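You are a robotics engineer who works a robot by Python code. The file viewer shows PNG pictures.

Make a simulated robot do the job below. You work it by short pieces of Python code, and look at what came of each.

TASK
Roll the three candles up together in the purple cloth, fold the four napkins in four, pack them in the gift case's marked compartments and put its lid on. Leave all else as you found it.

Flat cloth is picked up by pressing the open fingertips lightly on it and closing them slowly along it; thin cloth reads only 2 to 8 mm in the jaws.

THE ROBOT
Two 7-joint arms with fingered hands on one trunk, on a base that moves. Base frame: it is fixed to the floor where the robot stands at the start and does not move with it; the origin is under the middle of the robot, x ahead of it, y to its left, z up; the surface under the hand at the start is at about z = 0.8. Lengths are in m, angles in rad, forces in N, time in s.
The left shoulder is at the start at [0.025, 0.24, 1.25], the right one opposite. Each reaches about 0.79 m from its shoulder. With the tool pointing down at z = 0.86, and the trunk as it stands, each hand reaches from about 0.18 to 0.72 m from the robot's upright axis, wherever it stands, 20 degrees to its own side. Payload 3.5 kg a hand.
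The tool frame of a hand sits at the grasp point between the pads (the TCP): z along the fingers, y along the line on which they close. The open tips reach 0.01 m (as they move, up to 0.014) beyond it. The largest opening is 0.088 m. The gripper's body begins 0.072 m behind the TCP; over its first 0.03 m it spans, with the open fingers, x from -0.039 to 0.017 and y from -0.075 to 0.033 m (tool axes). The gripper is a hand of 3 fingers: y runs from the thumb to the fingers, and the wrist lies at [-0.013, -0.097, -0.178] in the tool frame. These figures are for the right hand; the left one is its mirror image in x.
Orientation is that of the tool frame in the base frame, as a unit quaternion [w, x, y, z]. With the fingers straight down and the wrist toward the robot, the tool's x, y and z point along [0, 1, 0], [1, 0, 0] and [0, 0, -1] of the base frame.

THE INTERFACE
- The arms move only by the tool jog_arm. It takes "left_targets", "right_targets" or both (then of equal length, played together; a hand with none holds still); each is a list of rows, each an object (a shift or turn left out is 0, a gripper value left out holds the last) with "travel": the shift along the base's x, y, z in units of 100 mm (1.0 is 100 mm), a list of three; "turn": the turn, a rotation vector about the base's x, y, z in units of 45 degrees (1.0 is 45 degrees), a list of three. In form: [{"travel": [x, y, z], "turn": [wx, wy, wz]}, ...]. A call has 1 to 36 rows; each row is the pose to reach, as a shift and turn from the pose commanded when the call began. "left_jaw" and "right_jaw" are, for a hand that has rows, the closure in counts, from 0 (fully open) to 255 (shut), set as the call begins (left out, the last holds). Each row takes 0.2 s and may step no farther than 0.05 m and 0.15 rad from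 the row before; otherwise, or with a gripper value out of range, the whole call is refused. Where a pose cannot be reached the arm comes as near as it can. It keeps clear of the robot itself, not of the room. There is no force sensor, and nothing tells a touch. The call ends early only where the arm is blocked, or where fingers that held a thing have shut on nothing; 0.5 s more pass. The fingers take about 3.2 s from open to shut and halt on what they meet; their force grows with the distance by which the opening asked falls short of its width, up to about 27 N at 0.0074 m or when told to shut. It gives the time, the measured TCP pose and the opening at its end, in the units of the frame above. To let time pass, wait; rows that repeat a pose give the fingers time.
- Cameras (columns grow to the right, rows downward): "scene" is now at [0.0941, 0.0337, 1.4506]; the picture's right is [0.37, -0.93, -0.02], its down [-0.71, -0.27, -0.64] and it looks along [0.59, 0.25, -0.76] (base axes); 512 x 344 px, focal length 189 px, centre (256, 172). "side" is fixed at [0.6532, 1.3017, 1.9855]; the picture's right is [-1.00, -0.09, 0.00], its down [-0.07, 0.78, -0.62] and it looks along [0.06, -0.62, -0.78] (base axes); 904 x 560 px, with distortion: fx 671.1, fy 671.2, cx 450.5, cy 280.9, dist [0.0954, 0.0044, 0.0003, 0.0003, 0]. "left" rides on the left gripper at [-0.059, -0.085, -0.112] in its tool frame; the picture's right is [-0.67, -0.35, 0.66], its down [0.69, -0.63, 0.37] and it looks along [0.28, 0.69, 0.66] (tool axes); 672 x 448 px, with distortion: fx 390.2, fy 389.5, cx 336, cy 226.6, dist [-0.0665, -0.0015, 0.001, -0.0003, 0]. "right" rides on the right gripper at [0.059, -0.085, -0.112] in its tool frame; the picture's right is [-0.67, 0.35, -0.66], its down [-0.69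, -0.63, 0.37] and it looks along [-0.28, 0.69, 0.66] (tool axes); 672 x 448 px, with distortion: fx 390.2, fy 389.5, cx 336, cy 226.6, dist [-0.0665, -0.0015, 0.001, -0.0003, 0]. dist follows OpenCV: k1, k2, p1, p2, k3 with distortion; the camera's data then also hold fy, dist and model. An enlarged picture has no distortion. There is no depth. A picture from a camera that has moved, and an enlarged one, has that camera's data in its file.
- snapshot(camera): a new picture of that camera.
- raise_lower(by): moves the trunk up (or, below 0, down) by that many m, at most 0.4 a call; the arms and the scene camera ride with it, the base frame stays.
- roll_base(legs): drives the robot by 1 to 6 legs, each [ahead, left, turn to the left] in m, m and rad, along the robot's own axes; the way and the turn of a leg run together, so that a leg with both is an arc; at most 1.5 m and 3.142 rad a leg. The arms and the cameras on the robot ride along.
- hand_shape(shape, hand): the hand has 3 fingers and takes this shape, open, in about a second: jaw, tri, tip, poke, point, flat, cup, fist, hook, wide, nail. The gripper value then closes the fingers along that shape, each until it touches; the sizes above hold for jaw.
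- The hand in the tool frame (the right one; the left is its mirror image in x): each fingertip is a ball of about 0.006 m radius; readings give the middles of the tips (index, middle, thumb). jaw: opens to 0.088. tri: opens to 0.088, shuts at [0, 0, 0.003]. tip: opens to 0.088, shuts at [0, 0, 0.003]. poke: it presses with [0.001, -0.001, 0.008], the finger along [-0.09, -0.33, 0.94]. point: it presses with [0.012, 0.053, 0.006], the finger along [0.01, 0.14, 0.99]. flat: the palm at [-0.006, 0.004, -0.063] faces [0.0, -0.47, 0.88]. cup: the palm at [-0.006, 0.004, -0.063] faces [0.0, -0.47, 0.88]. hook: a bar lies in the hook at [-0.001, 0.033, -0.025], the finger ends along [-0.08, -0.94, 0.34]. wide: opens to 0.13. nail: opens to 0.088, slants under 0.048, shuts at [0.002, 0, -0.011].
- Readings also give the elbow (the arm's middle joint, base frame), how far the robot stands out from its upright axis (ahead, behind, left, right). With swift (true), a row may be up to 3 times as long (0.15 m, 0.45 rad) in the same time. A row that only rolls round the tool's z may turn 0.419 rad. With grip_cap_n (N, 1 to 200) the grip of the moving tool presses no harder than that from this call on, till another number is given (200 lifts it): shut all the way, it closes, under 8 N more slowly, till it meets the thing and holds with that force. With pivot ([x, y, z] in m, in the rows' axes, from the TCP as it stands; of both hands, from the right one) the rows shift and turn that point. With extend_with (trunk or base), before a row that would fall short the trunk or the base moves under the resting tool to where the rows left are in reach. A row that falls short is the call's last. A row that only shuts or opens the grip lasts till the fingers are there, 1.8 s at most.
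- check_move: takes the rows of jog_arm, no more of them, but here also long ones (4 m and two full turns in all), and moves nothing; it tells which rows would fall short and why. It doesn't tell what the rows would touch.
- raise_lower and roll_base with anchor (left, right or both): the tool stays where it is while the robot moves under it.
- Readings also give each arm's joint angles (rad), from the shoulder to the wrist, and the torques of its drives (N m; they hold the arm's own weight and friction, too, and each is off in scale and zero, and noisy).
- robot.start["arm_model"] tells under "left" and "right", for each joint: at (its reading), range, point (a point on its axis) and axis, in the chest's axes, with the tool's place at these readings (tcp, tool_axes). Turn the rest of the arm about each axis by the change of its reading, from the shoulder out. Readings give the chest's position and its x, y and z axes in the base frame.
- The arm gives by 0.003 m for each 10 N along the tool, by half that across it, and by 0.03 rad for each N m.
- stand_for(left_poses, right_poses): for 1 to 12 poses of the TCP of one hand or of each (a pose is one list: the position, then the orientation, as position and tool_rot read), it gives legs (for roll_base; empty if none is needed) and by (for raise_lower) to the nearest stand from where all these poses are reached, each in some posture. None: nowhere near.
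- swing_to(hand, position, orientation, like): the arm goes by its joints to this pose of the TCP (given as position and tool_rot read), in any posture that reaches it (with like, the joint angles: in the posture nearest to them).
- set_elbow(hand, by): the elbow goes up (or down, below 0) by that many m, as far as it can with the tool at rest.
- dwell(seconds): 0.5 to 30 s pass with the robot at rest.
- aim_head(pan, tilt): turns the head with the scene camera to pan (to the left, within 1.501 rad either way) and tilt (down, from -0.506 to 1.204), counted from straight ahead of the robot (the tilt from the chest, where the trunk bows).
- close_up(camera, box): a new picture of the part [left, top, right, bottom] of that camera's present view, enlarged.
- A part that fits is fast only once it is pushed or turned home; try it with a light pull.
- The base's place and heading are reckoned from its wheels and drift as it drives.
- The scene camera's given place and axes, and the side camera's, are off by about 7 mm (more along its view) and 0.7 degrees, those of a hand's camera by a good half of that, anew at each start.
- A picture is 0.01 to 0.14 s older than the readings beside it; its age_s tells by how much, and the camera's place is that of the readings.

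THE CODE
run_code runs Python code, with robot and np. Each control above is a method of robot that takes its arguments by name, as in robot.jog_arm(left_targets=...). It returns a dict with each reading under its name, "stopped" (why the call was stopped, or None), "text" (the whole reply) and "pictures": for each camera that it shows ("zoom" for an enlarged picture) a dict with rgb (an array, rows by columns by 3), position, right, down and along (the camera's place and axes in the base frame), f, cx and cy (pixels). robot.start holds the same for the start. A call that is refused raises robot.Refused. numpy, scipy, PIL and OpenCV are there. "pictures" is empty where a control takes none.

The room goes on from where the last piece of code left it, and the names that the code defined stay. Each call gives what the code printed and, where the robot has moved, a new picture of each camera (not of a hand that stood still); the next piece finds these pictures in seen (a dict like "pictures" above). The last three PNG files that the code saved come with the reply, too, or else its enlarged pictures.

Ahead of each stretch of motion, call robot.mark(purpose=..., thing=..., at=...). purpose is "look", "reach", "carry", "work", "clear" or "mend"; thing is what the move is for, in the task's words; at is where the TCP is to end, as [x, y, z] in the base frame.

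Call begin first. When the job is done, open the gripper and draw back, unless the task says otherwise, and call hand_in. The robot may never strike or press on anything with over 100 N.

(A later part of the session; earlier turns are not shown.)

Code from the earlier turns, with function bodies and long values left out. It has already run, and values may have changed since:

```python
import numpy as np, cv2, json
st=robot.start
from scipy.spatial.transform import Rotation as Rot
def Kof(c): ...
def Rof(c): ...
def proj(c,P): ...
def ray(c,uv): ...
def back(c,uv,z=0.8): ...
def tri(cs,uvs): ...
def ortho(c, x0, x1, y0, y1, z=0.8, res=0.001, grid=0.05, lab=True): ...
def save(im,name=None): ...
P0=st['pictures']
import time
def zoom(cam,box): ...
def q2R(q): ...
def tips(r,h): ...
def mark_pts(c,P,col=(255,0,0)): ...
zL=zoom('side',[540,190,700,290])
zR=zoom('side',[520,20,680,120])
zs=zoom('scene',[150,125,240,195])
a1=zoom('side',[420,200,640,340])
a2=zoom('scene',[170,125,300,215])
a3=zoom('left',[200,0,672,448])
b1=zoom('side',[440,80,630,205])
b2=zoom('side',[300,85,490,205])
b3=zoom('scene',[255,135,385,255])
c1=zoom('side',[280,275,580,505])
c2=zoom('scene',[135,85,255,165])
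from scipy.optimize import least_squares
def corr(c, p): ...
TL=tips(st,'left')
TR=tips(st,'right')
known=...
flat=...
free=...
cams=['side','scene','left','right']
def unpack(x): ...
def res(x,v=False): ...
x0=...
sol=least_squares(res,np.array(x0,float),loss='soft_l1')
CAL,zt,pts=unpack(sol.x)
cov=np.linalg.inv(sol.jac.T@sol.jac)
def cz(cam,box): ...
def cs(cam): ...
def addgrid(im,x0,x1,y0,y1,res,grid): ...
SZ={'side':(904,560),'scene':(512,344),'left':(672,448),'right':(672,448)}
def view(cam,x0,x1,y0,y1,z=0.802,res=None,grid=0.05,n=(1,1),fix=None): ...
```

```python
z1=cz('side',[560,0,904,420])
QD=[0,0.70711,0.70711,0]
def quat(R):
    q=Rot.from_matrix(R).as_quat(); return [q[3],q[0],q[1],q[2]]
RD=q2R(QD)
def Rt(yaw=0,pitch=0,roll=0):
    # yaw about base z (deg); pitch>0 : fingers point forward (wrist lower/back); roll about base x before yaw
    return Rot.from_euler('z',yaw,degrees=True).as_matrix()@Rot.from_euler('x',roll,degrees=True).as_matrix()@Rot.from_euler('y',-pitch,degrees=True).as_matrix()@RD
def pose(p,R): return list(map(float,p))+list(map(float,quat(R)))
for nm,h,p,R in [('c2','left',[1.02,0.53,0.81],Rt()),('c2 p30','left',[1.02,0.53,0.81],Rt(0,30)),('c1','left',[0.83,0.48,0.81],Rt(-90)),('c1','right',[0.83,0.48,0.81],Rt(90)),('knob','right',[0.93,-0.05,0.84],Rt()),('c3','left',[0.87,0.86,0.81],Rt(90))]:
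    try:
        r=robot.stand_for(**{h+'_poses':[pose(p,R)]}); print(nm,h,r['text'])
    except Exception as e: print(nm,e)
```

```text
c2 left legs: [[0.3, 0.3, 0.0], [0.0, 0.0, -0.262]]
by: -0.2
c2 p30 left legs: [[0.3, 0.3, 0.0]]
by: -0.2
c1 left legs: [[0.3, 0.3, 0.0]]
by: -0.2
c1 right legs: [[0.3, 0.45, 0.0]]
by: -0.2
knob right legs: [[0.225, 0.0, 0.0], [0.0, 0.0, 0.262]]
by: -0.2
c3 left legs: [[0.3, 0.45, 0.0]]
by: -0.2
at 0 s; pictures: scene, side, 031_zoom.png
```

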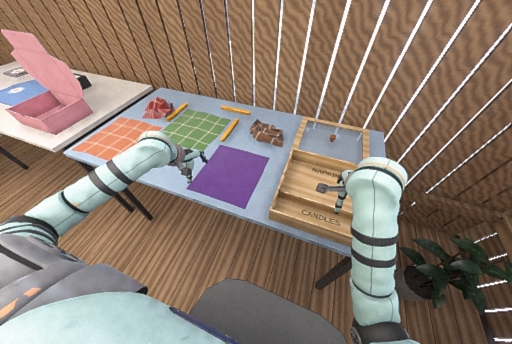

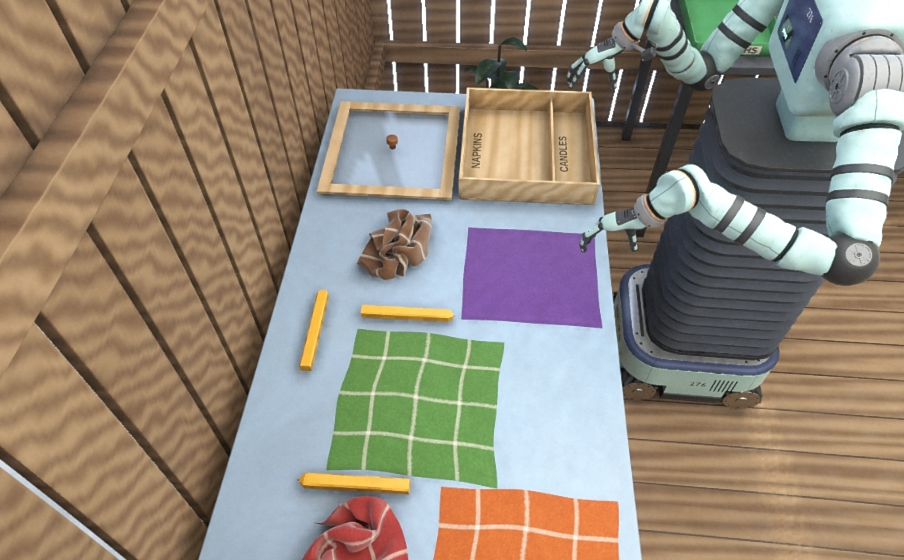

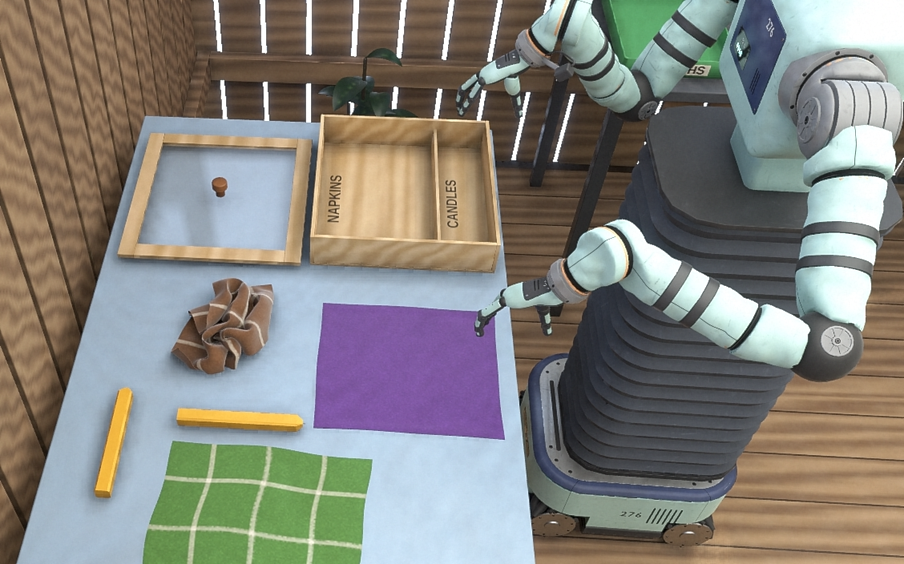

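```python
S=corr(P0['scene'],CAL['scene'])
for z in (0.75,0.8,0.85,0.9,0.95,1.0):
    print(z,back(S,[(222,282),(260,282),(315,305)],z)[:,:2].ravel(), back(z1,[(657,110),(645,140),(690,222)],z)[:,:2].ravel())
for z in (0.2,0.25,0.3,0.35,0.4):
    print(z,back(z1,[(528,400),(562,400),(600,473),(730,470)],z)[:,:2].ravel())
z2=cz('side',[600,60,860,420]); z3=cz('scene',[170,220,420,344])
```

```text
0.75 [ 0.17    0.1795  0.2162  0.0646  0.2213 -0.113 ] [ 0.0136 -0.4956  0.0562 -0.3832  0.0056 -0.1237]
0.8 [ 0.1646  0.1687  0.2075  0.062   0.2123 -0.1029] [ 0.0396 -0.4223  0.0805 -0.3145  0.0319 -0.0654]
0.85 [ 0.1593  0.158   0.1989  0.0594  0.2032 -0.0928] [ 0.0656 -0.349   0.1048 -0.2457  0.0583 -0.0072]
0.9 [ 0.1539  0.1472  0.1902  0.0568  0.1942 -0.0827] [ 0.0916 -0.2757  0.1291 -0.1769  0.0846  0.0511]
0.95 [ 0.1486  0.1364  0.1816  0.0543  0.1852 -0.0727] [ 0.1177 -0.2024  0.1534 -0.1082  0.111   0.1093]
1.0 [ 0.1432  0.1256  0.1729  0.0517  0.1762 -0.0626] [ 0.1437 -0.1291  0.1777 -0.0394  0.1373  0.1676]
0.2 [ 0.2229 -0.0765  0.1402 -0.0837  0.0723  0.1214 -0.2265  0.0873]
0.25 [ 0.235  -0.0375  0.1547 -0.0445  0.0886  0.1549 -0.2018  0.1217]
0.3 [ 0.2471  0.0014  0.1691 -0.0053  0.105   0.1883 -0.1771  0.1561]
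0.35 [ 0.2593  0.0404  0.1836  0.0339  0.1213  0.2217 -0.1524  0.1905]
0.4 [ 0.2714  0.0794  0.198   0.073   0.1377  0.2552 -0.1276  0.2248]
at 0 s; pictures: 039_zoom.png, 040_zoom.png
```

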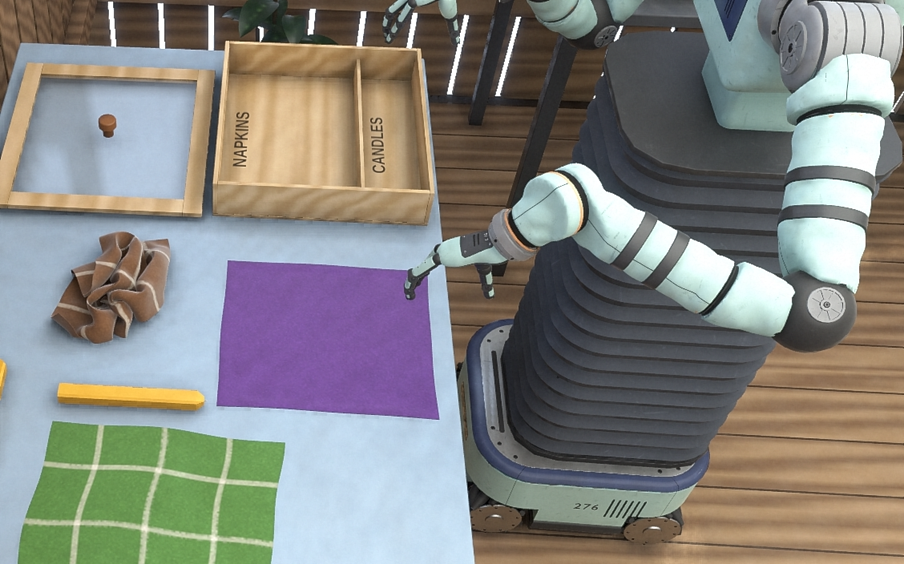

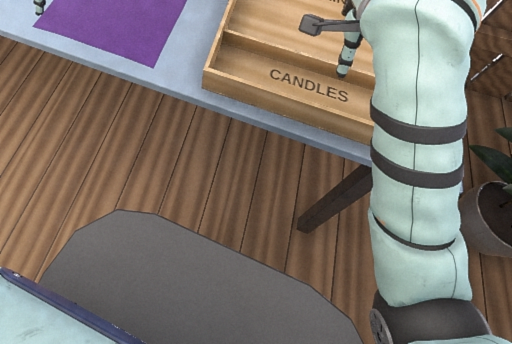

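```python
AM=st['arm_model']
def _rot(a,t):
    K=np.array([[0,-a[2],a[1]],[a[2],0,-a[0]],[-a[1],a[0],0]]); return np.eye(3)+np.sin(t)*K+(1-np.cos(t))*K@K
MOD={}
for h in AM:
    m=AM[h]; ax=np.array(m['axis']); ax/=np.linalg.norm(ax,axis=1)[:,None]
    U,_,Vt=np.linalg.svd(np.array(m['tool_axes']).T)
    MOD[h]=dict(at=np.array(m['at']),lo=np.array(m['range'])[:,0],hi=np.array(m['range'])[:,1],pt=np.array(m['point']),ax=ax,tcp=np.array(m['tcp']),R=U@Vt)
def fk(h,q,full=False):
    m=MOD[h]; R=np.eye(3); t=np.zeros(3); P=[];A=[]
    for i in range(7):
        P.append(R@m['pt'][i]+t); A.append(R@m['ax'][i])
        Ri=_rot(m['ax'][i],q[i]-m['at'][i]); ti=m['pt'][i]-Ri@m['pt'][i]
        t=R@ti+t; R=R@Ri
    p=R@m['tcp']+t; Ro=R@m['R']
    return (p,Ro,np.array(P),np.array(A)) if full else (p,Ro)
def chest_of(r): return np.array(r['chest position']),np.array(r['chest axes']).T
def ik(h,p,R,chest,q0,it=80,margin=0.03):
    cp,cR=chest; pt=cR.T@(np.array(p)-cp); Rt_=cR.T@R; q=np.array(q0,float); m=MOD[h]
    for k in range(it):
        pp,RR,P,A=fk(h,q,True)
        e=np.r_[pt-pp,0.3*Rot.from_matrix(Rt_@RR.T).as_rotvec()]
        if np.linalg.norm(e)<2e-4: break
        J=np.r_[np.cross(A,pp-P).T,0.3*A.T]
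        w=np.ones(7)
        for _ in range(3):
            Jw=J*w; dq=w*(Jw.T@np.linalg.solve(Jw@Jw.T+4e-4*np.eye(6),e))
            bad=((q+dq>m['hi']-margin)&(dq>0)&(q>m['hi']-margin-1e-3))|((q+dq<m['lo']+margin)&(dq<0)&(q<m['lo']+margin+1e-3))
            if not (bad&(w>0)).any(): break
            w[bad]=0
        dq*=min(1,0.3/(np.abs(dq).max()+1e-9))
        q=np.clip(q+dq,m['lo']+margin,m['hi']-margin)
    return q,np.linalg.norm(e)
cp,cR=chest_of(st)
for h in ('left','right'):
    p,R,P,A=fk(h,st[h+'_joint angles'],True); print(cp+cR@p,st[h+'_position']); print(cp+P@cR.T)
    print(np.linalg.norm(P[3]-P[1]),np.linalg.norm(P[5]-P[3]),np.linalg.norm(P[6]-P[5]),np.linalg.norm(p-P[6]), R.T@(P[6]-p),R.T@(P[5]-p),R.T@A[6])
for dx in (0.3,0.35,0.4,0.45,0.5,0.55):
    r=robot.check_move(left_targets=[dict(travel=[dx*10,-1.4,-1.4],turn=[0,-30/45,0])]); print(0.4176+dx,r['text'])
```

```text
[0.4165 0.3772 0.9553] [0.4176, 0.3782, 0.9522]
[[0.0237 0.173  1.25  ]
 [0.0245 0.2404 1.2499]
 [0.0253 0.3173 1.2025]
 [0.0556 0.4953 1.0901]
 [0.1495 0.4758 1.0942]
 [0.3193 0.3896 1.1329]
 [0.3526 0.3897 1.089 ]]
0.3024816876919867 0.2873113481078531 0.05503035525962015 0.14878255946178634 [ 0.0127 -0.0637 -0.1338] [ 0.0127 -0.0969 -0.1778] [ 0.0001 -0.6018 -0.7987]
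[ 0.4433 -0.0771  1.0157] [0.4449, -0.0748, 1.0143]
[[ 0.0237 -0.173   1.25  ]
 [ 0.033  -0.2398  1.2516]
 [ 0.0672 -0.2273  1.1689]
 [ 0.1707 -0.1861  0.9877]
 [ 0.241  -0.1489  1.0413]
 [ 0.3463 -0.0895  1.1935]
 [ 0.3795 -0.0896  1.1495]]
0.3025177820414301 0.28730003290755957 0.05503035525962009 0.14878434057386547 [-0.0127 -0.0638 -0.1338] [-0.0127 -0.0969 -0.1778] [-0.0001  0.6018  0.7986]
0.7176 left hand would fall short: row 1 (row 1: the arm is stretched; short by 0.018 m and 0.035 rad; the last pose is in reach with the trunk moved by -0.1 m; with extend_with the robot looks for a place from which the rows are in reach)
left fingertips at the last pose, as now bent (base frame): [[0.76, 0.232, 0.837], [0.761, 0.246, 0.836], [0.674, 0.237, 0.788]]
0.7676000000000001 left hand would fall short: row 1 (row 1: the arm is stretched; short by 0.065 m and 0.07 rad; the last pose is in reach with the trunk moved by -0.15 m; with extend_with the robot looks for a place from which the rows are in reach)
left fingertips at the last pose, as now bent (base frame): [[0.81, 0.232, 0.837], [0.811, 0.246, 0.836], [0.724, 0.237, 0.788]]
0.8176000000000001 left hand would fall short: row 1 (row 1: the arm is stretched; short by 0.113 m and 0.14 rad; the last pose is in reach with the trunk moved by -0.2 m; with extend_with the robot looks for a place from which the rows are in reach)
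left fingertips at the last pose, as now bent (base frame): [[0.86, 0.232, 0.837], [0.861, 0.246, 0.836], [0.774, 0.237, 0.788]]
0.8676 left hand would fall short: row 1 (row 1: the arm is stretched; short by 0.164 m and 0.175 rad; the last pose is in reach with the trunk moved by -0.3 m; with extend_with the robot looks for a place from which the rows are in reach)
left fingertips at the last pose, as now bent (base frame): [[0.91, 0.232, 0.837], [0.911, 0.246, 0.836], [0.824, 0.237, 0.788]]
0.9176 left hand would fall short: row 1 (row 1: the arm is stretched; short by 0.214 m and 0.209 rad; the last pose is in reach with the trunk moved by -0.3 m; with extend_with the robot looks for a place from which the rows are in reach)
left fingertips at the last pose, as now bent (base frame): [[0.96, 0.232, 0.837], [0.961, 0.246, 0.836], [0.874, 0.237, 0.788]]
0.9676 left hand would fall short: row 1 (row 1: the arm is stretched; short by 0.264 m and 0.227 rad; no clear posture reaches the last pose from here; it does with the base 0.1 m ahead and 0.0 to the left and the trunk moved by -0.3; with extend_with the robot looks for a place from which the rows are in reach)
left fingertips at the last pose, as now bent (base frame): [[1.01, 0.232, 0.837], [1.011, 0.246, 0.836], [0.924, 0.237, 0.788]]
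at 0 s; pictures: scene, side
```

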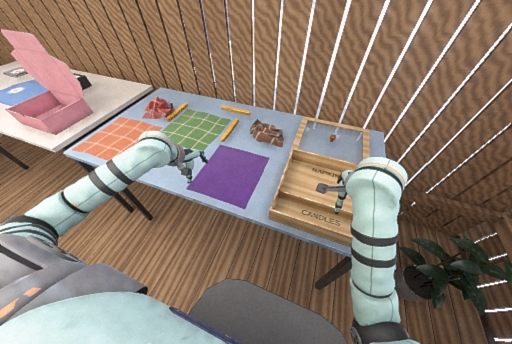

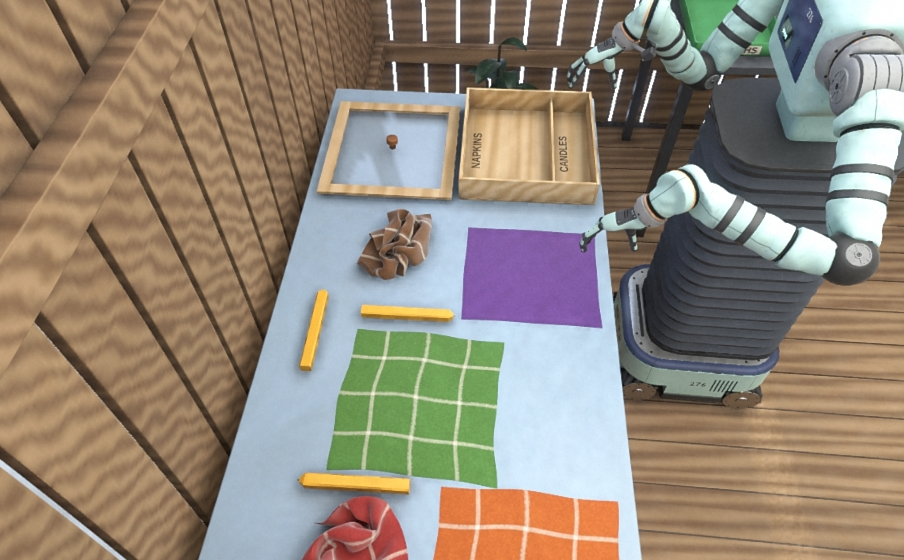

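```python
import re
def probe(x,pitch,z=0.812,y=0.24):
    r=robot.check_move(left_targets=[dict(travel=[(x-0.4176)*10,(y-0.3782)*10,(z-0.9522)*10],turn=[0,-pitch/45,0])])
    t=r['text']
    if 'would fall short' not in t: return 0
    m=re.search(r'in reach with the trunk moved by (-?[\d.]+) m',t)
    return float(m.group(1)) if m else None
t=time.time()
for pitch in (0,30):
    print(pitch,[(round(x,2),probe(x,pitch)) for x in np.arange(0.6,0.99,0.02)])
print(time.time()-t)
# model: max reach at present chest
for pitch in (0,30):
    q=np.array(st['left_joint angles'])
    for x in np.arange(0.5,0.8,0.01):
        q,e=ik('left',[x,0.24,0.812],Rt(0,pitch),chest_of(st),q)
        if e>0.002: print(pitch,x,q); break
```

```text
0 [(np.float64(0.6), 0), (np.float64(0.62), 0), (np.float64(0.64), 0), (np.float64(0.66), 0), (np.float64(0.68), -0.1), (np.float64(0.7), -0.15), (np.float64(0.72), -0.15), (np.float64(0.74), -0.2), (np.float64(0.76), -0.2), (np.float64(0.78), -0.25), (np.float64(0.8), -0.3), (np.float64(0.82), -0.25), (np.float64(0.84), -0.3), (np.float64(0.86), None), (np.float64(0.88), None), (np.float64(0.9), None), (np.float64(0.92), None), (np.float64(0.94), None), (np.float64(0.96), None), (np.float64(0.98), None)]
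30 [(np.float64(0.6), 0), (np.float64(0.62), 0), (np.float64(0.64), 0), (np.float64(0.66), 0), (np.float64(0.68), 0), (np.float64(0.7), 0), (np.float64(0.72), -0.1), (np.float64(0.74), -0.1), (np.float64(0.76), -0.15), (np.float64(0.78), -0.15), (np.float64(0.8), -0.2), (np.float64(0.82), -0.2), (np.float64(0.84), -0.25), (np.float64(0.86), -0.25), (np.float64(0.88), -0.3), (np.float64(0.9), -0.25), (np.float64(0.92), -0.3), (np.float64(0.94), None), (np.float64(0.96), None), (np.float64(0.98), None)]
7.610718488693237
0 0.6700000000000002 [ 1.0758  0.2517 -0.5601  0.1921  0.8953 -0.5983  0.2508]
30 0.7000000000000002 [ 0.9408  0.1181  0.525   0.1912 -0.7389  0.1422  0.3914]
at 0 s; pictures: scene, side
```

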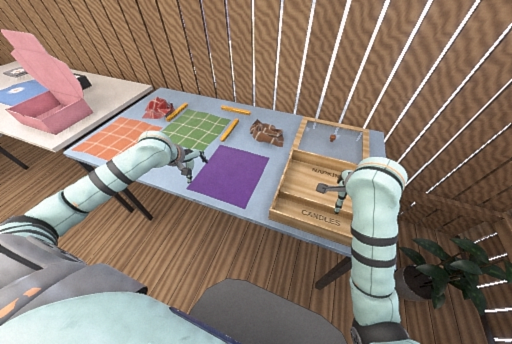

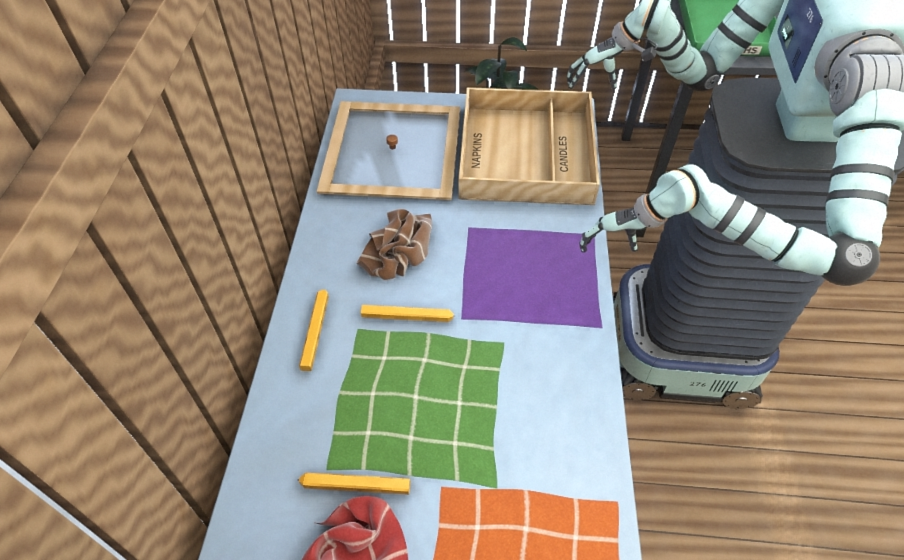

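```python
d1=cz('side',[290,280,460,380]); d2=cz('side',[280,450,430,530]); d3=cz('scene',[205,98,262,148])
```

```text
at 0 s; pictures: 089_zoom.png, 090_zoom.png, 091_zoom.png
```

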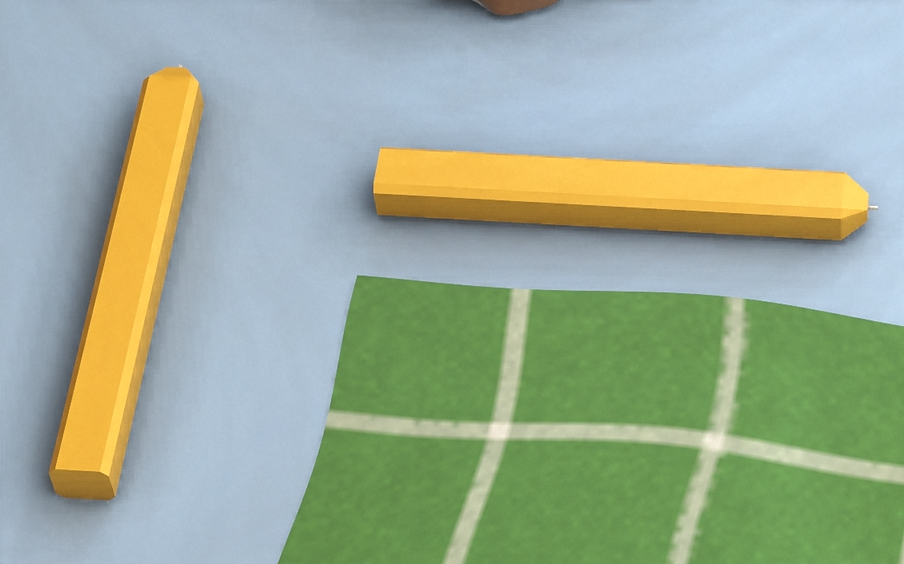

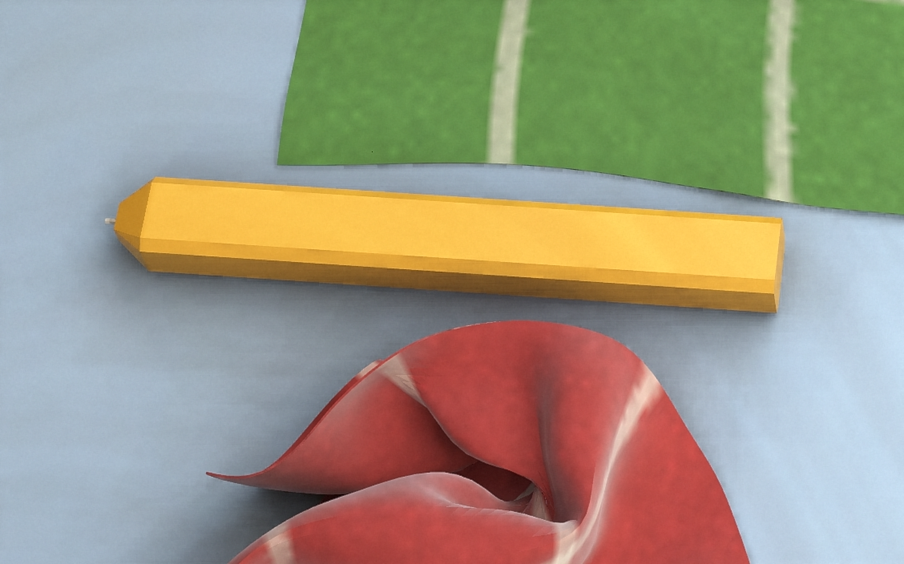

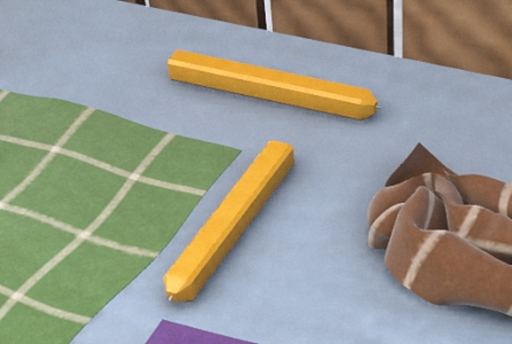

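```python
print('wickA',tri([d1,d3],[(871,208),(172,297)]),'wickB',tri([d1,d3],[(180,68),(377,106)]))
print('B bottom',back(d1,[(59,498),(112,499)],0.80))
for z in (0.82,0.823,0.826):
    print(z,'Btop',back(d1,[(56,471),(100,472),(148,76),(190,77)],z)[:,:2].ravel())
    print(z,'Atop',back(d1,[(380,148),(374,181),(846,173),(842,205)],z)[:,:2].ravel())
    print(z,'Ctop',back(d2,[(152,183),(141,238),(781,223),(776,279)],z)[:,:2].ravel())
for z in (0.80,0.803): print(z,back(d1,[(378,214),(842,240)],z)[:,:2].ravel(),back(d2,[(150,270),(776,312)],z)[:,:2].ravel())
print(back(d2,[(113,221)],0.812))
print(tri([d1,d3],[(380,148),(288,144)]),tri([d1,d3],[(374,181),(271,141)]),tri([d1,d3],[(56,471),(177,51)]))
```

```text
wickA (array([0.7266, 0.4774, 0.8115]), [0.000305200477905706, 0.0003052004779056684]) wickB (array([1.0171, 0.4327, 0.8133]), [4.894365941452508e-05, 4.894365941432635e-05])
B bottom [[1.0246 0.6319 0.8   ]
 [1.0044 0.6306 0.8   ]]
0.82 Btop [1.0222 0.6319 1.0055 0.6309 1.0273 0.443  1.01   0.442 ]
0.82 Atop [0.9261 0.4712 0.9256 0.4877 0.7373 0.4674 0.7375 0.4833]
0.82 Ctop [0.9617 0.8505 0.9612 0.8675 0.7738 0.8465 0.7731 0.8635]
0.823 Btop [1.0213 0.6337 1.0046 0.6327 1.0263 0.4453 1.0091 0.4443]
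0.823 Atop [0.9254 0.4734 0.925  0.4898 0.7371 0.4696 0.7373 0.4854]
0.823 Ctop [0.9609 0.8517 0.9604 0.8686 0.7735 0.8477 0.7728 0.8646]
0.826 Btop [1.0203 0.6354 1.0037 0.6344 1.0254 0.4475 1.0082 0.4465]
0.826 Atop [0.9247 0.4755 0.9243 0.4919 0.7369 0.4718 0.7371 0.4875]
0.826 Ctop [0.9601 0.8529 0.9596 0.8698 0.7732 0.8489 0.7725 0.8658]
0.8 [0.9258 0.4897 0.7373 0.4862] [0.9615 0.8693 0.7739 0.8657]
0.803 [0.9251 0.4918 0.7371 0.4883] [0.9607 0.8704 0.7736 0.8668]
[[0.9727 0.86   0.812 ]]
(array([0.9249, 0.4737, 0.8226]), [0.0006637891844627089, 0.0006637891844626891]) (array([0.9247, 0.4895, 0.8217]), [0.0006368245717824564, 0.0006368245717825157]) (array([1.022 , 0.6323, 0.8204]), [0.00010886609399200122, 0.00010886609399193171])
at 0 s; pictures: none, as the robot has not moved
```

```python
B1=corr(b1,CAL['side']); B2=corr(b2,CAL['side'])
def height(c,ub,ut,z0=0.8):
    p=back(c,ub,z0)[0]; zs=np.arange(z0-0.02,z0+0.2,0.0002); e=np.linalg.norm(proj(c,[[p[0],p[1],z] for z in zs])-np.array(ut),axis=1); return p,zs[e.argmin()],e.min()
print(height(B1,(107,534),(107,442)), height(B2,(752,534),(752,438)))
for z in (0.872,0.875,0.878):
    print(z,'outer',back(B1,[(107,442),(745,471),(705,56),(144,34)],z)[:,:2].ravel(),'inner',back(B1,[(123,435),(731,462),(693,63),(155,41)],z)[:,:2].ravel())
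print('floor far',[back(B1,[(153,127),(513,140),(533,142),(678,148)],z)[:,:2].ravel() for z in (0.804,0.808)])
print('divider top end',[back(B1,[(520,84),(529,84)],z)[:,:2].ravel() for z in (0.845,0.85,0.855)])
for z in (0.812,0.816,0.82,0.824): print('lid',z,back(B2,[(82,498),(719,529),(759,100),(197,76)],z)[:,:2].ravel())
e1=cz('side',[305,170,365,207]); e2=cz('side',[430,170,490,207]); e3=cz('right',[200,0,460,180])
```

```text
(array([0.746 , 0.1103, 0.8   ]), np.float64(0.8677999999999904), np.float64(0.7683403147840228)) (array([0.7459, 0.1107, 0.8   ]), np.float64(0.8677999999999904), np.float64(0.81502688862569))
0.872 outer [ 0.7461  0.1146  0.4105  0.1081  0.4168 -0.2512  0.7529 -0.2446] inner [ 0.7381  0.1085  0.4175  0.1019  0.4242 -0.2437  0.7458 -0.2382]
0.875 outer [ 0.7459  0.1178  0.4111  0.1114  0.4175 -0.247   0.7526 -0.2404] inner [ 0.7379  0.1117  0.4181  0.1051  0.4249 -0.2395  0.7455 -0.234 ]
0.878 outer [ 0.7456  0.1211  0.4118  0.1146  0.4181 -0.2427  0.7524 -0.2362] inner [ 0.7377  0.115   0.4188  0.1084  0.4255 -0.2353  0.7453 -0.2298]
floor far [array([ 0.7462, -0.245 ,  0.5237, -0.2509,  0.5114, -0.25  ,  0.4225, -0.2516]), array([ 0.7459, -0.2397,  0.5242, -0.2456,  0.5119, -0.2447,  0.4233, -0.2463])]
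divider top end [array([ 0.524 , -0.2515,  0.5186, -0.252 ]), array([ 0.5246, -0.2447,  0.5192, -0.2451]), array([ 0.5252, -0.2378,  0.5198, -0.2382])]
lid 0.812 [ 1.099   0.1263  0.7624  0.1207  0.7703 -0.2408  1.1068 -0.2355]
lid 0.816 [ 1.0975  0.1303  0.762   0.1248  0.7699 -0.2355  1.1053 -0.2302]
lid 0.82 [ 1.0959  0.1344  0.7617  0.1288  0.7695 -0.2302  1.1038 -0.2249]
lid 0.824 [ 1.0944  0.1384  0.7613  0.1329  0.7691 -0.2249  1.1022 -0.2196]
at 0 s; pictures: 092_zoom.png, 093_zoom.png, 094_zoom.png
```

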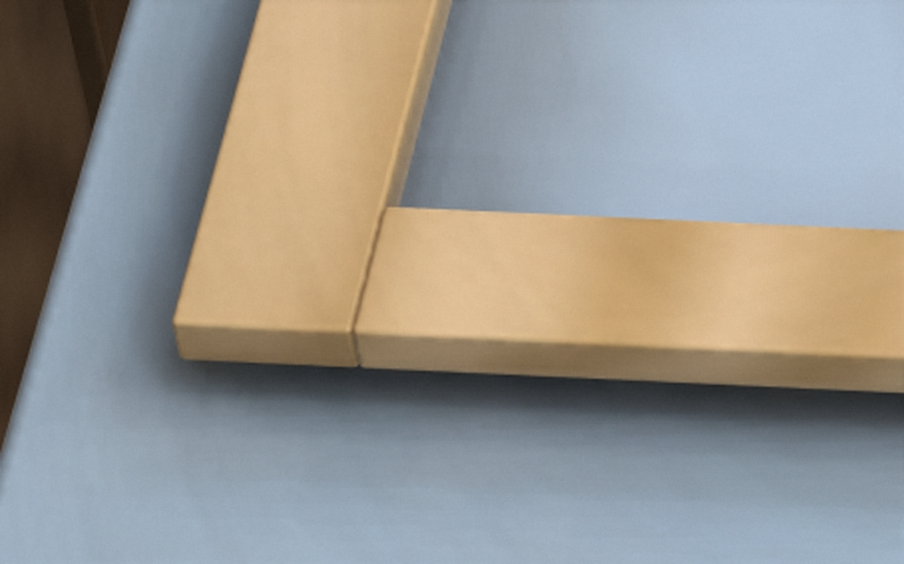

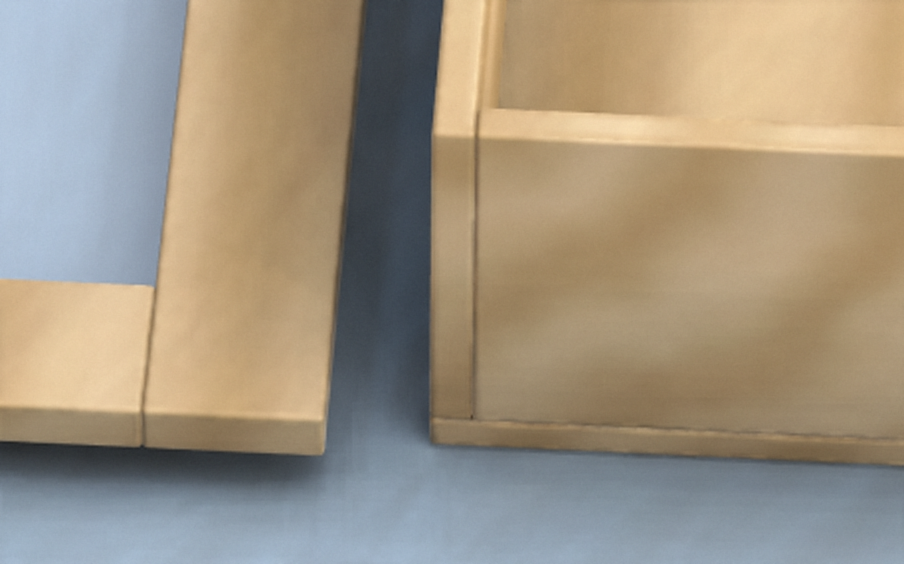

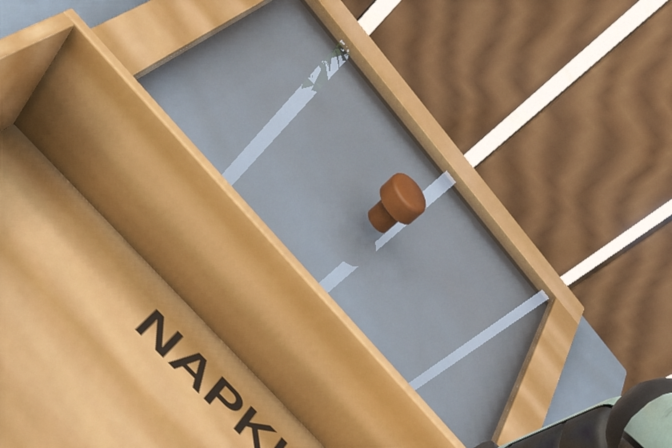

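```python
from scipy.spatial.transform import Slerp
from scipy.interpolate import PchipInterpolator
LAST=[st]; CMD={}; JAW={'left':0,'right':0}
def meas(h,r=None):
    r=r or LAST[0]; return np.array(r[h+'_position']),q2R(r[h+'_tool_rot'])
def sync(hs=('left','right')):
    for h in hs: CMD[h]=meas(h)
sync()
def upd(r):
    d=dict(LAST[0]); d.update({k:v for k,v in r.items() if k not in('pictures',)}); LAST[0]=d; return r
def ang(Ra,Rb): return np.linalg.norm(Rot.from_matrix(Ra@Rb.T).as_rotvec())
def dense(way,N=400):
    # way: list of (p,R); smooth shape-preserving curve through them
    P=np.array([w[0] for w in way],float); R0=way[0][1]
    seg=np.array([max(np.linalg.norm(P[i+1]-P[i]),ang(way[i+1][1],way[i][1])*0.3,1e-5) for i in range(len(way)-1)])
    s=np.r_[0,np.cumsum(seg)]; u=np.linspace(0,s[-1],N)
    PP=PchipInterpolator(s,P)(u) if len(way)>2 else P[0]+np.outer(u/s[-1],P[1]-P[0])
    RR=Slerp(s,Rot.from_matrix([w[1] for w in way]))(np.clip(u,0,s[-1]))
    return PP,RR
def timing(PP,RR,v,w):
    dp=np.linalg.norm(np.diff(PP,axis=0),axis=1); dr=(RR[1:]*RR[:-1].inv()).magnitude()
    return np.r_[0,np.cumsum(np.maximum(np.maximum(dp/v,dr/w),1e-9))]
def ease(n,e0=1.5,e1=2.0):
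    t=np.arange(n)+0.5; sp=np.minimum(1,np.minimum(t/max(e0,1e-6),(n-t)/max(e1,1e-6))); c=np.cumsum(sp); return c/c[-1],sp.sum()
def plan(ways,v=0.04,w=0.13,n=None,e0=1.5,e1=2.0):
    D={}; T=0
    for h,way in ways.items():
        PP,RR=dense([CMD[h]]+[(np.array(p,float),R) for p,R in way]); tt=timing(PP,RR,v,w); D[h]=(PP,RR,tt); T=max(T,tt[-1])
    k=n or 1
    while ease(k,e0,e1)[1]<T: k+=1
    f,_=ease(k,e0,e1); out={}
    for h,(PP,RR,tt) in D.items():
        idx=np.interp(f*tt[-1],tt,np.arange(len(tt)))
        sl=Slerp(np.arange(len(tt)),RR)(np.clip(idx,0,len(tt)-1)).as_matrix()
        out[h]=[(np.array([np.interp(i,np.arange(len(tt)),PP[:,a]) for a in range(3)]),R) for i,R in zip(idx,sl)]
    return out
def rows_of(h,poses):
    p0,R0=CMD[h]
    return [dict(travel=[float(a) for a in (np.array(p)-p0)*10],turn=[float(a) for a in Rot.from_matrix(R@R0.T).as_rotvec()/(np.pi/4)]) for p,R in poses]
def cnt(wd): return int(np.clip(round(255*(1-wd/0.088)),0,255))
def show(r=None,hs=('left','right')):
    r=LAST[0]
    for h in hs:
        p,R=meas(h); print(h,'p',p,'err mm',((p-CMD[h][0])*1000).round(1),'ang',round(np.degrees(ang(R,CMD[h][1])),1),'w',r[h+'_grip_width'],'elb',r[h+'_elbow'],'q',r[h+'_joint angles'])
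    print('t',r['clock'],'base',r.get('robot x, y, heading'),'chest',r['chest position'],r['chest axes'][0],'trunk',r.get('trunk travel left (down, up)'))
def play(pl,jaw=None,**kw):
    n=len(next(iter(pl.values()))); i=0; r=None
    while i<n:
        m=min(36,n-i); a=dict(kw)
        for h in pl:
            a[h+'_targets']=rows_of(h,pl[h][i:i+m])
            if jaw and h in jaw and i==0: a[h+'_jaw']=cnt(jaw[h]); JAW[h]=jaw[h]
        r=upd(robot.jog_arm(**a))
        if r['stopped']:
            print('STOPPED',r['stopped']); print(r['text']); sync(list(pl)); return r
        for h in pl: CMD[h]=(np.array(pl[h][i+m-1][0]),pl[h][i+m-1][1])
        if 'short' in r['text']: print(r['text']); sync(list(pl)); r['stopped']='short'; return r
        i+=m
    return r
def check(pl):
    a={}
    for h in pl:
        ps=pl[h]
        if len(ps)>36: ps=[ps[int(i)] for i in np.linspace(0,len(ps)-1,36)]
        a[h+'_targets']=rows_of(h,ps)
    t=robot.check_move(**a)['text']; return t
def sim(pl,chest=None,q0=None,verbose=True):
    chest=chest or chest_of(LAST[0]); out={}
    for h in pl:
        q=np.array(q0[h] if q0 else LAST[0][h+'_joint angles']); worst=0; ez=[]
        for p,R in pl[h]:
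            q,e=ik(h,p,R,chest,q); worst=max(worst,e); ez.append(chest[0]+chest[1]@fk(h,q,True)[2][3])
        ez=np.array(ez); out[h]=q
        if verbose: print(h,'rows',len(pl[h]),'worst',round(worst,4),'q',q.round(2),'elbow end',ez[-1].round(3),'lowest',ez[ez[:,2].argmin()].round(3))
    return out
def go(ways,jaw=None,v=0.04,w=0.13,n=None,e0=1.5,e1=2.0,force=False,**kw):
    pl=plan(ways,v,w,n,e0,e1); t=check(pl)
    if 'short' in t and not force: print('NOT MOVED:',t); raise RuntimeError('unreachable')
    r=play(pl,jaw,**kw)
    if r['stopped']: show(); raise RuntimeError('stopped')
    return r
def grip(jaw,n=1,**kw):
    return play({h:[CMD[h]]*n for h in jaw},jaw,**kw)
pl=plan({'left':[([0.62,0.25,0.94],Rt(0,15))],'right':[([0.56,-0.12,0.95],Rt(55,0))]})
print(check(pl)); sim(pl)
```

```text
every row is in reach
left fingertips at the last pose, as now bent (base frame): [[0.667, 0.244, 0.953], [0.668, 0.258, 0.952], [0.571, 0.249, 0.928]]
right fingertips at the last pose, as now bent (base frame): [[0.583, -0.078, 0.949], [0.595, -0.085, 0.948], [0.53, -0.162, 0.95]]
left rows 10 worst 0.0 q [ 0.61  0.56 -0.39  1.46  0.6  -1.14  0.85] elbow end [0.216 0.369 1.048] lowest [0.181 0.404 1.045]
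right rows 10 worst 0.0 q [ 0.74  0.3  -0.2   1.35  1.31 -1.67 -0.06] elbow end [ 0.252 -0.292  1.048] lowest [ 0.175 -0.195  0.988]
at 0 s; pictures: scene, side
```

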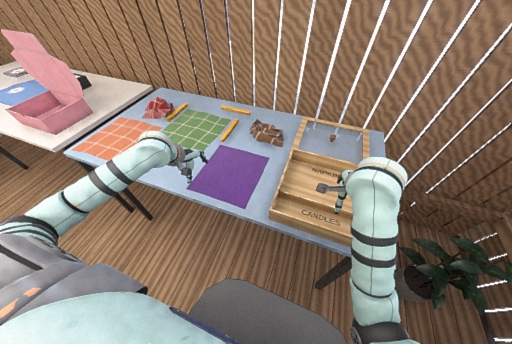

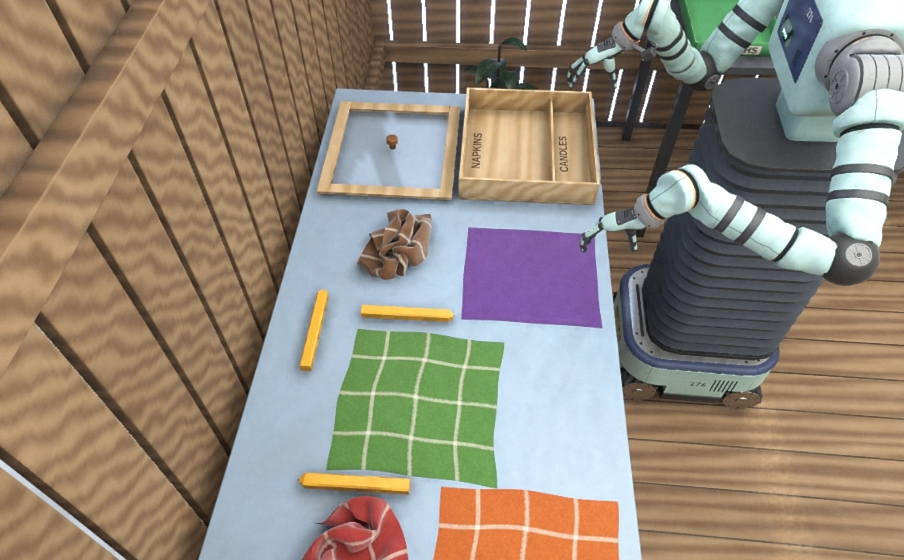

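```python
robot.mark(purpose='reach',thing='candles',at=[1.015,0.536,0.812])
go({'left':[([0.62,0.25,0.94],Rt(0,15))],'right':[([0.56,-0.12,0.95],Rt(55,0))]},jaw={'left':0.045,'right':0.045}); show()
r=upd(robot.raise_lower(by=-0.18,anchor='both')); print(r['text']); sync()
```

```text
left p [0.6192 0.249  0.9417] err mm [-0.8 -1.   1.7] ang 0.2 w 0.0443 elb [0.214, 0.37, 1.047] q [0.6, 0.559, -0.379, 1.492, 0.6, -1.157, 0.864]
right p [ 0.5586 -0.121   0.9513] err mm [-1.4 -1.   1.3] ang 0.3 w 0.0439 elb [0.253, -0.312, 1.056] q [0.747, 0.375, -0.293, 1.381, 1.372, -1.613, -0.017]
t 3.2 base [0.0018, -0.0013, 0.0] chest [-0.0128, 0.0003, 1.2506] [0.9988, 0.0, -0.0483] trunk [-0.326, 0.129]
clock: 6.6
left_position: [0.6196, 0.2494, 0.9424]
left_tool_rot: [0.093, 0.7, 0.701, 0.094]
left_grip_width: 0.0443
left_shape: jaw
left_fingertips: [[-0.0044, 0.0283, 0.0036], [0.0093, 0.028, 0.0029], [0.0004, -0.029, 0.0032]]
left_joint angles: [0.929, 0.73, -0.113, 1.958, 1.131, -1.955, 1.176]
left_joint torques: [7.29, 6.09, 5.02, 2.66, -0.23, 0.34, 0.01]
left_elbow: [0.307, 0.397, 0.902]
right_position: [0.5595, -0.1212, 0.9524]
right_tool_rot: [0.0, 0.301, 0.954, 0.002]
right_grip_width: 0.0439
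right_shape: jaw
right_fingertips: [[0.0044, 0.0288, 0.0033], [-0.0098, 0.0276, 0.0031], [-0.0001, -0.0286, 0.0025]]
right_joint angles: [1.173, 0.681, -0.26, 1.792, 1.883, -2.068, 0.658]
right_joint torques: [9.0, 5.69, 4.68, 1.62, -0.05, 0.38, 0.02]
right_elbow: [0.355, -0.362, 0.945]
trunk travel left (down, up): [-0.146, 0.309]
robot x, y, heading: [0.0018, -0.0013, 0.0]
stands out: [0.67, 0.23, 0.47, 0.44]
chest position: [0.0502, 0.0003, 1.062]
chest axes: [[0.9674, -0.0001, -0.2533], [0.0, 1.0, -0.0002], [0.2533, 0.0002, 0.9674]]
head pan, tilt: [0.38, 0.826]
at 7 s; pictures: scene, right, left, side
```

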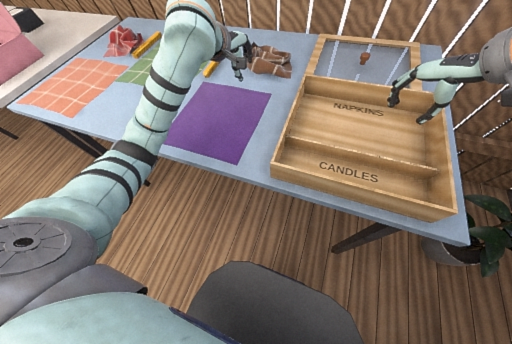

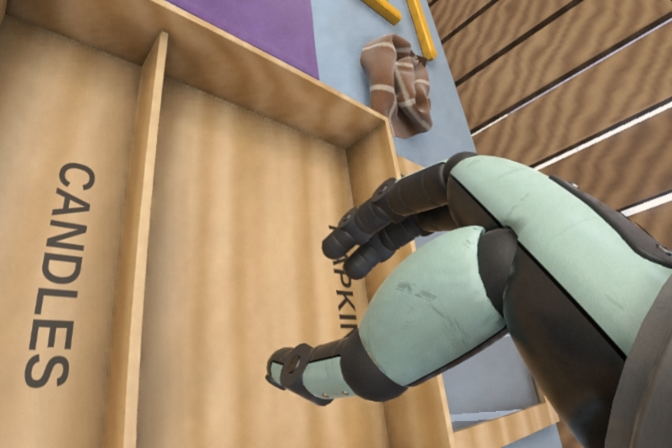

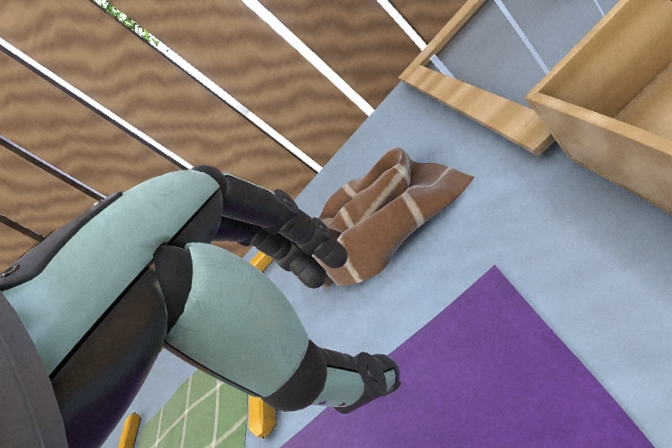

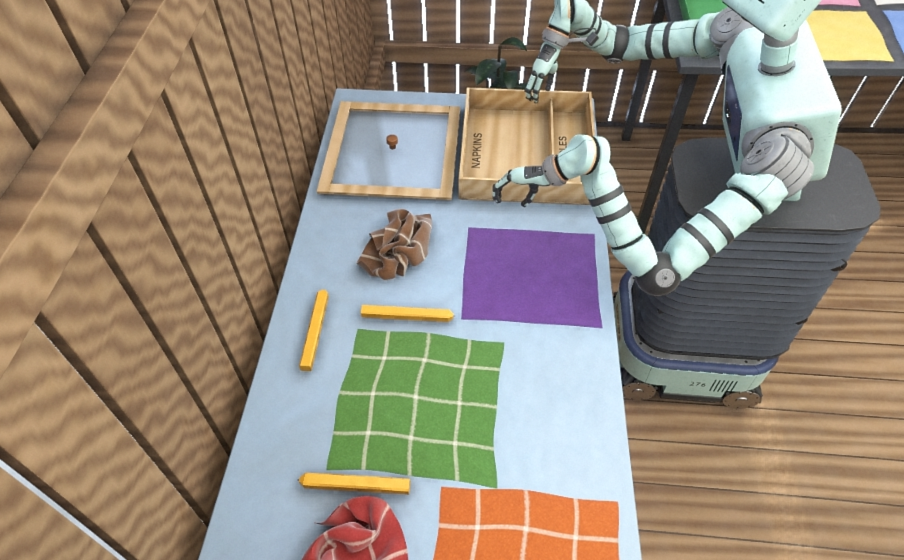

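```python
f1=cz('side',[600,110,904,420]); f2=cz('scene',[160,220,400,344])
S=cs('scene'); Sd=cs('side')
for z in (0.75,0.8,0.85,0.9):
    print(z,back(S,[(228,262),(258,262),(320,290)],z)[:,:2].ravel(), back(Sd,[(676,147),(671,180),(690,215),(725,228),(878,215)],z)[:,:2].ravel())
```

```text
0.75 [ 0.1908  0.1367  0.2164  0.0706  0.2138 -0.073 ] [ 0.1708 -0.1889  0.1981 -0.0553  0.1653  0.0704  0.0874  0.109  -0.2773  0.0377]
0.8 [ 0.1916  0.1254  0.2146  0.066   0.2122 -0.0628] [ 0.1905 -0.128   0.2166  0.0002  0.1852  0.1207  0.1104  0.1578 -0.2395  0.0894]
0.85 [ 0.1924  0.114   0.2127  0.0615  0.2107 -0.0525] [ 0.2101 -0.0671  0.2352  0.0557  0.2051  0.1711  0.1334  0.2066 -0.2017  0.1411]
0.9 [ 0.1932  0.1027  0.2109  0.057   0.2091 -0.0423] [ 0.2298 -0.0062  0.2537  0.1112  0.225   0.2215  0.1565  0.2555 -0.1639  0.1928]
at 7 s; pictures: 101_zoom.png, 102_zoom.png
```

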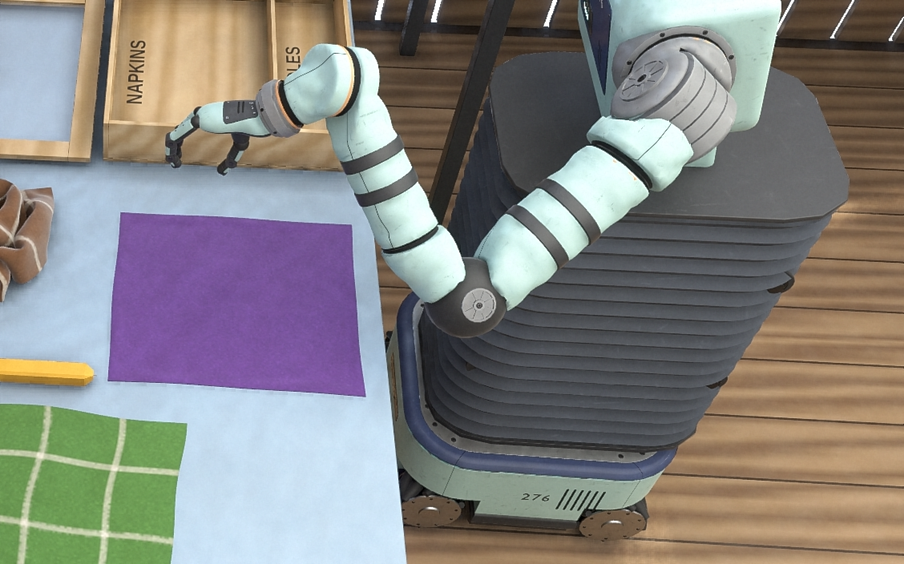

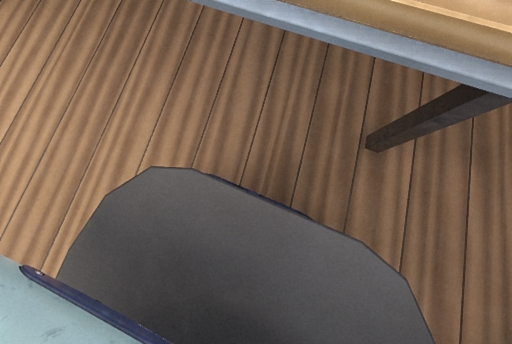

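```python
robot.mark(purpose='reach',thing='candles',at=[1.015,0.536,0.812])
r=upd(robot.set_elbow(hand='left',by=0.17)); r=upd(robot.set_elbow(hand='right',by=0.12)); show()
r=upd(robot.raise_lower(by=-0.11,anchor='both')); print(r['stopped'],r['stands out']); show(); sync()
```

```text
left p [0.6194 0.2491 0.942 ] err mm [-0.2 -0.3 -0.4] ang 0.0 w 0.0443 elb [0.287, 0.478, 1.074] q [1.358, 1.339, -0.948, 1.981, 1.206, -1.342, 1.499]
right p [ 0.5591 -0.1209  0.9515] err mm [-0.4  0.3 -0.9] ang 0.2 w 0.0439 elb [0.339, -0.429, 1.0629] q [1.464, 1.103, -0.864, 1.808, 1.948, -1.377, 0.452]
t 9.3 base [0.0018, -0.0013, 0.0] chest [0.0495, 0.0003, 1.0628] [0.9678, -0.0001, -0.2518] trunk [-0.146, 0.309]
None [0.67, 0.25, 0.55, 0.5]
left p [0.6182 0.2498 0.943 ] err mm [-1.4  0.4  0.6] ang 0.1 w 0.0443 elb [0.321, 0.485, 0.993] q [1.799, 1.538, -0.778, 2.072, 1.691, -1.676, 1.518]
right p [ 0.5583 -0.1208  0.9523] err mm [-1.2  0.4 -0.1] ang 0.0 w 0.0439 elb [0.387, -0.43, 0.995] q [1.95, 1.255, -0.78, 1.861, 2.295, -1.681, 0.707]
t 11.7 base [0.0017, -0.0013, 0.0] chest [0.1073, 0.0003, 0.9309] [0.8961, -0.0001, -0.4438] trunk [-0.036, 0.419]
at 12 s; pictures: scene, side
```

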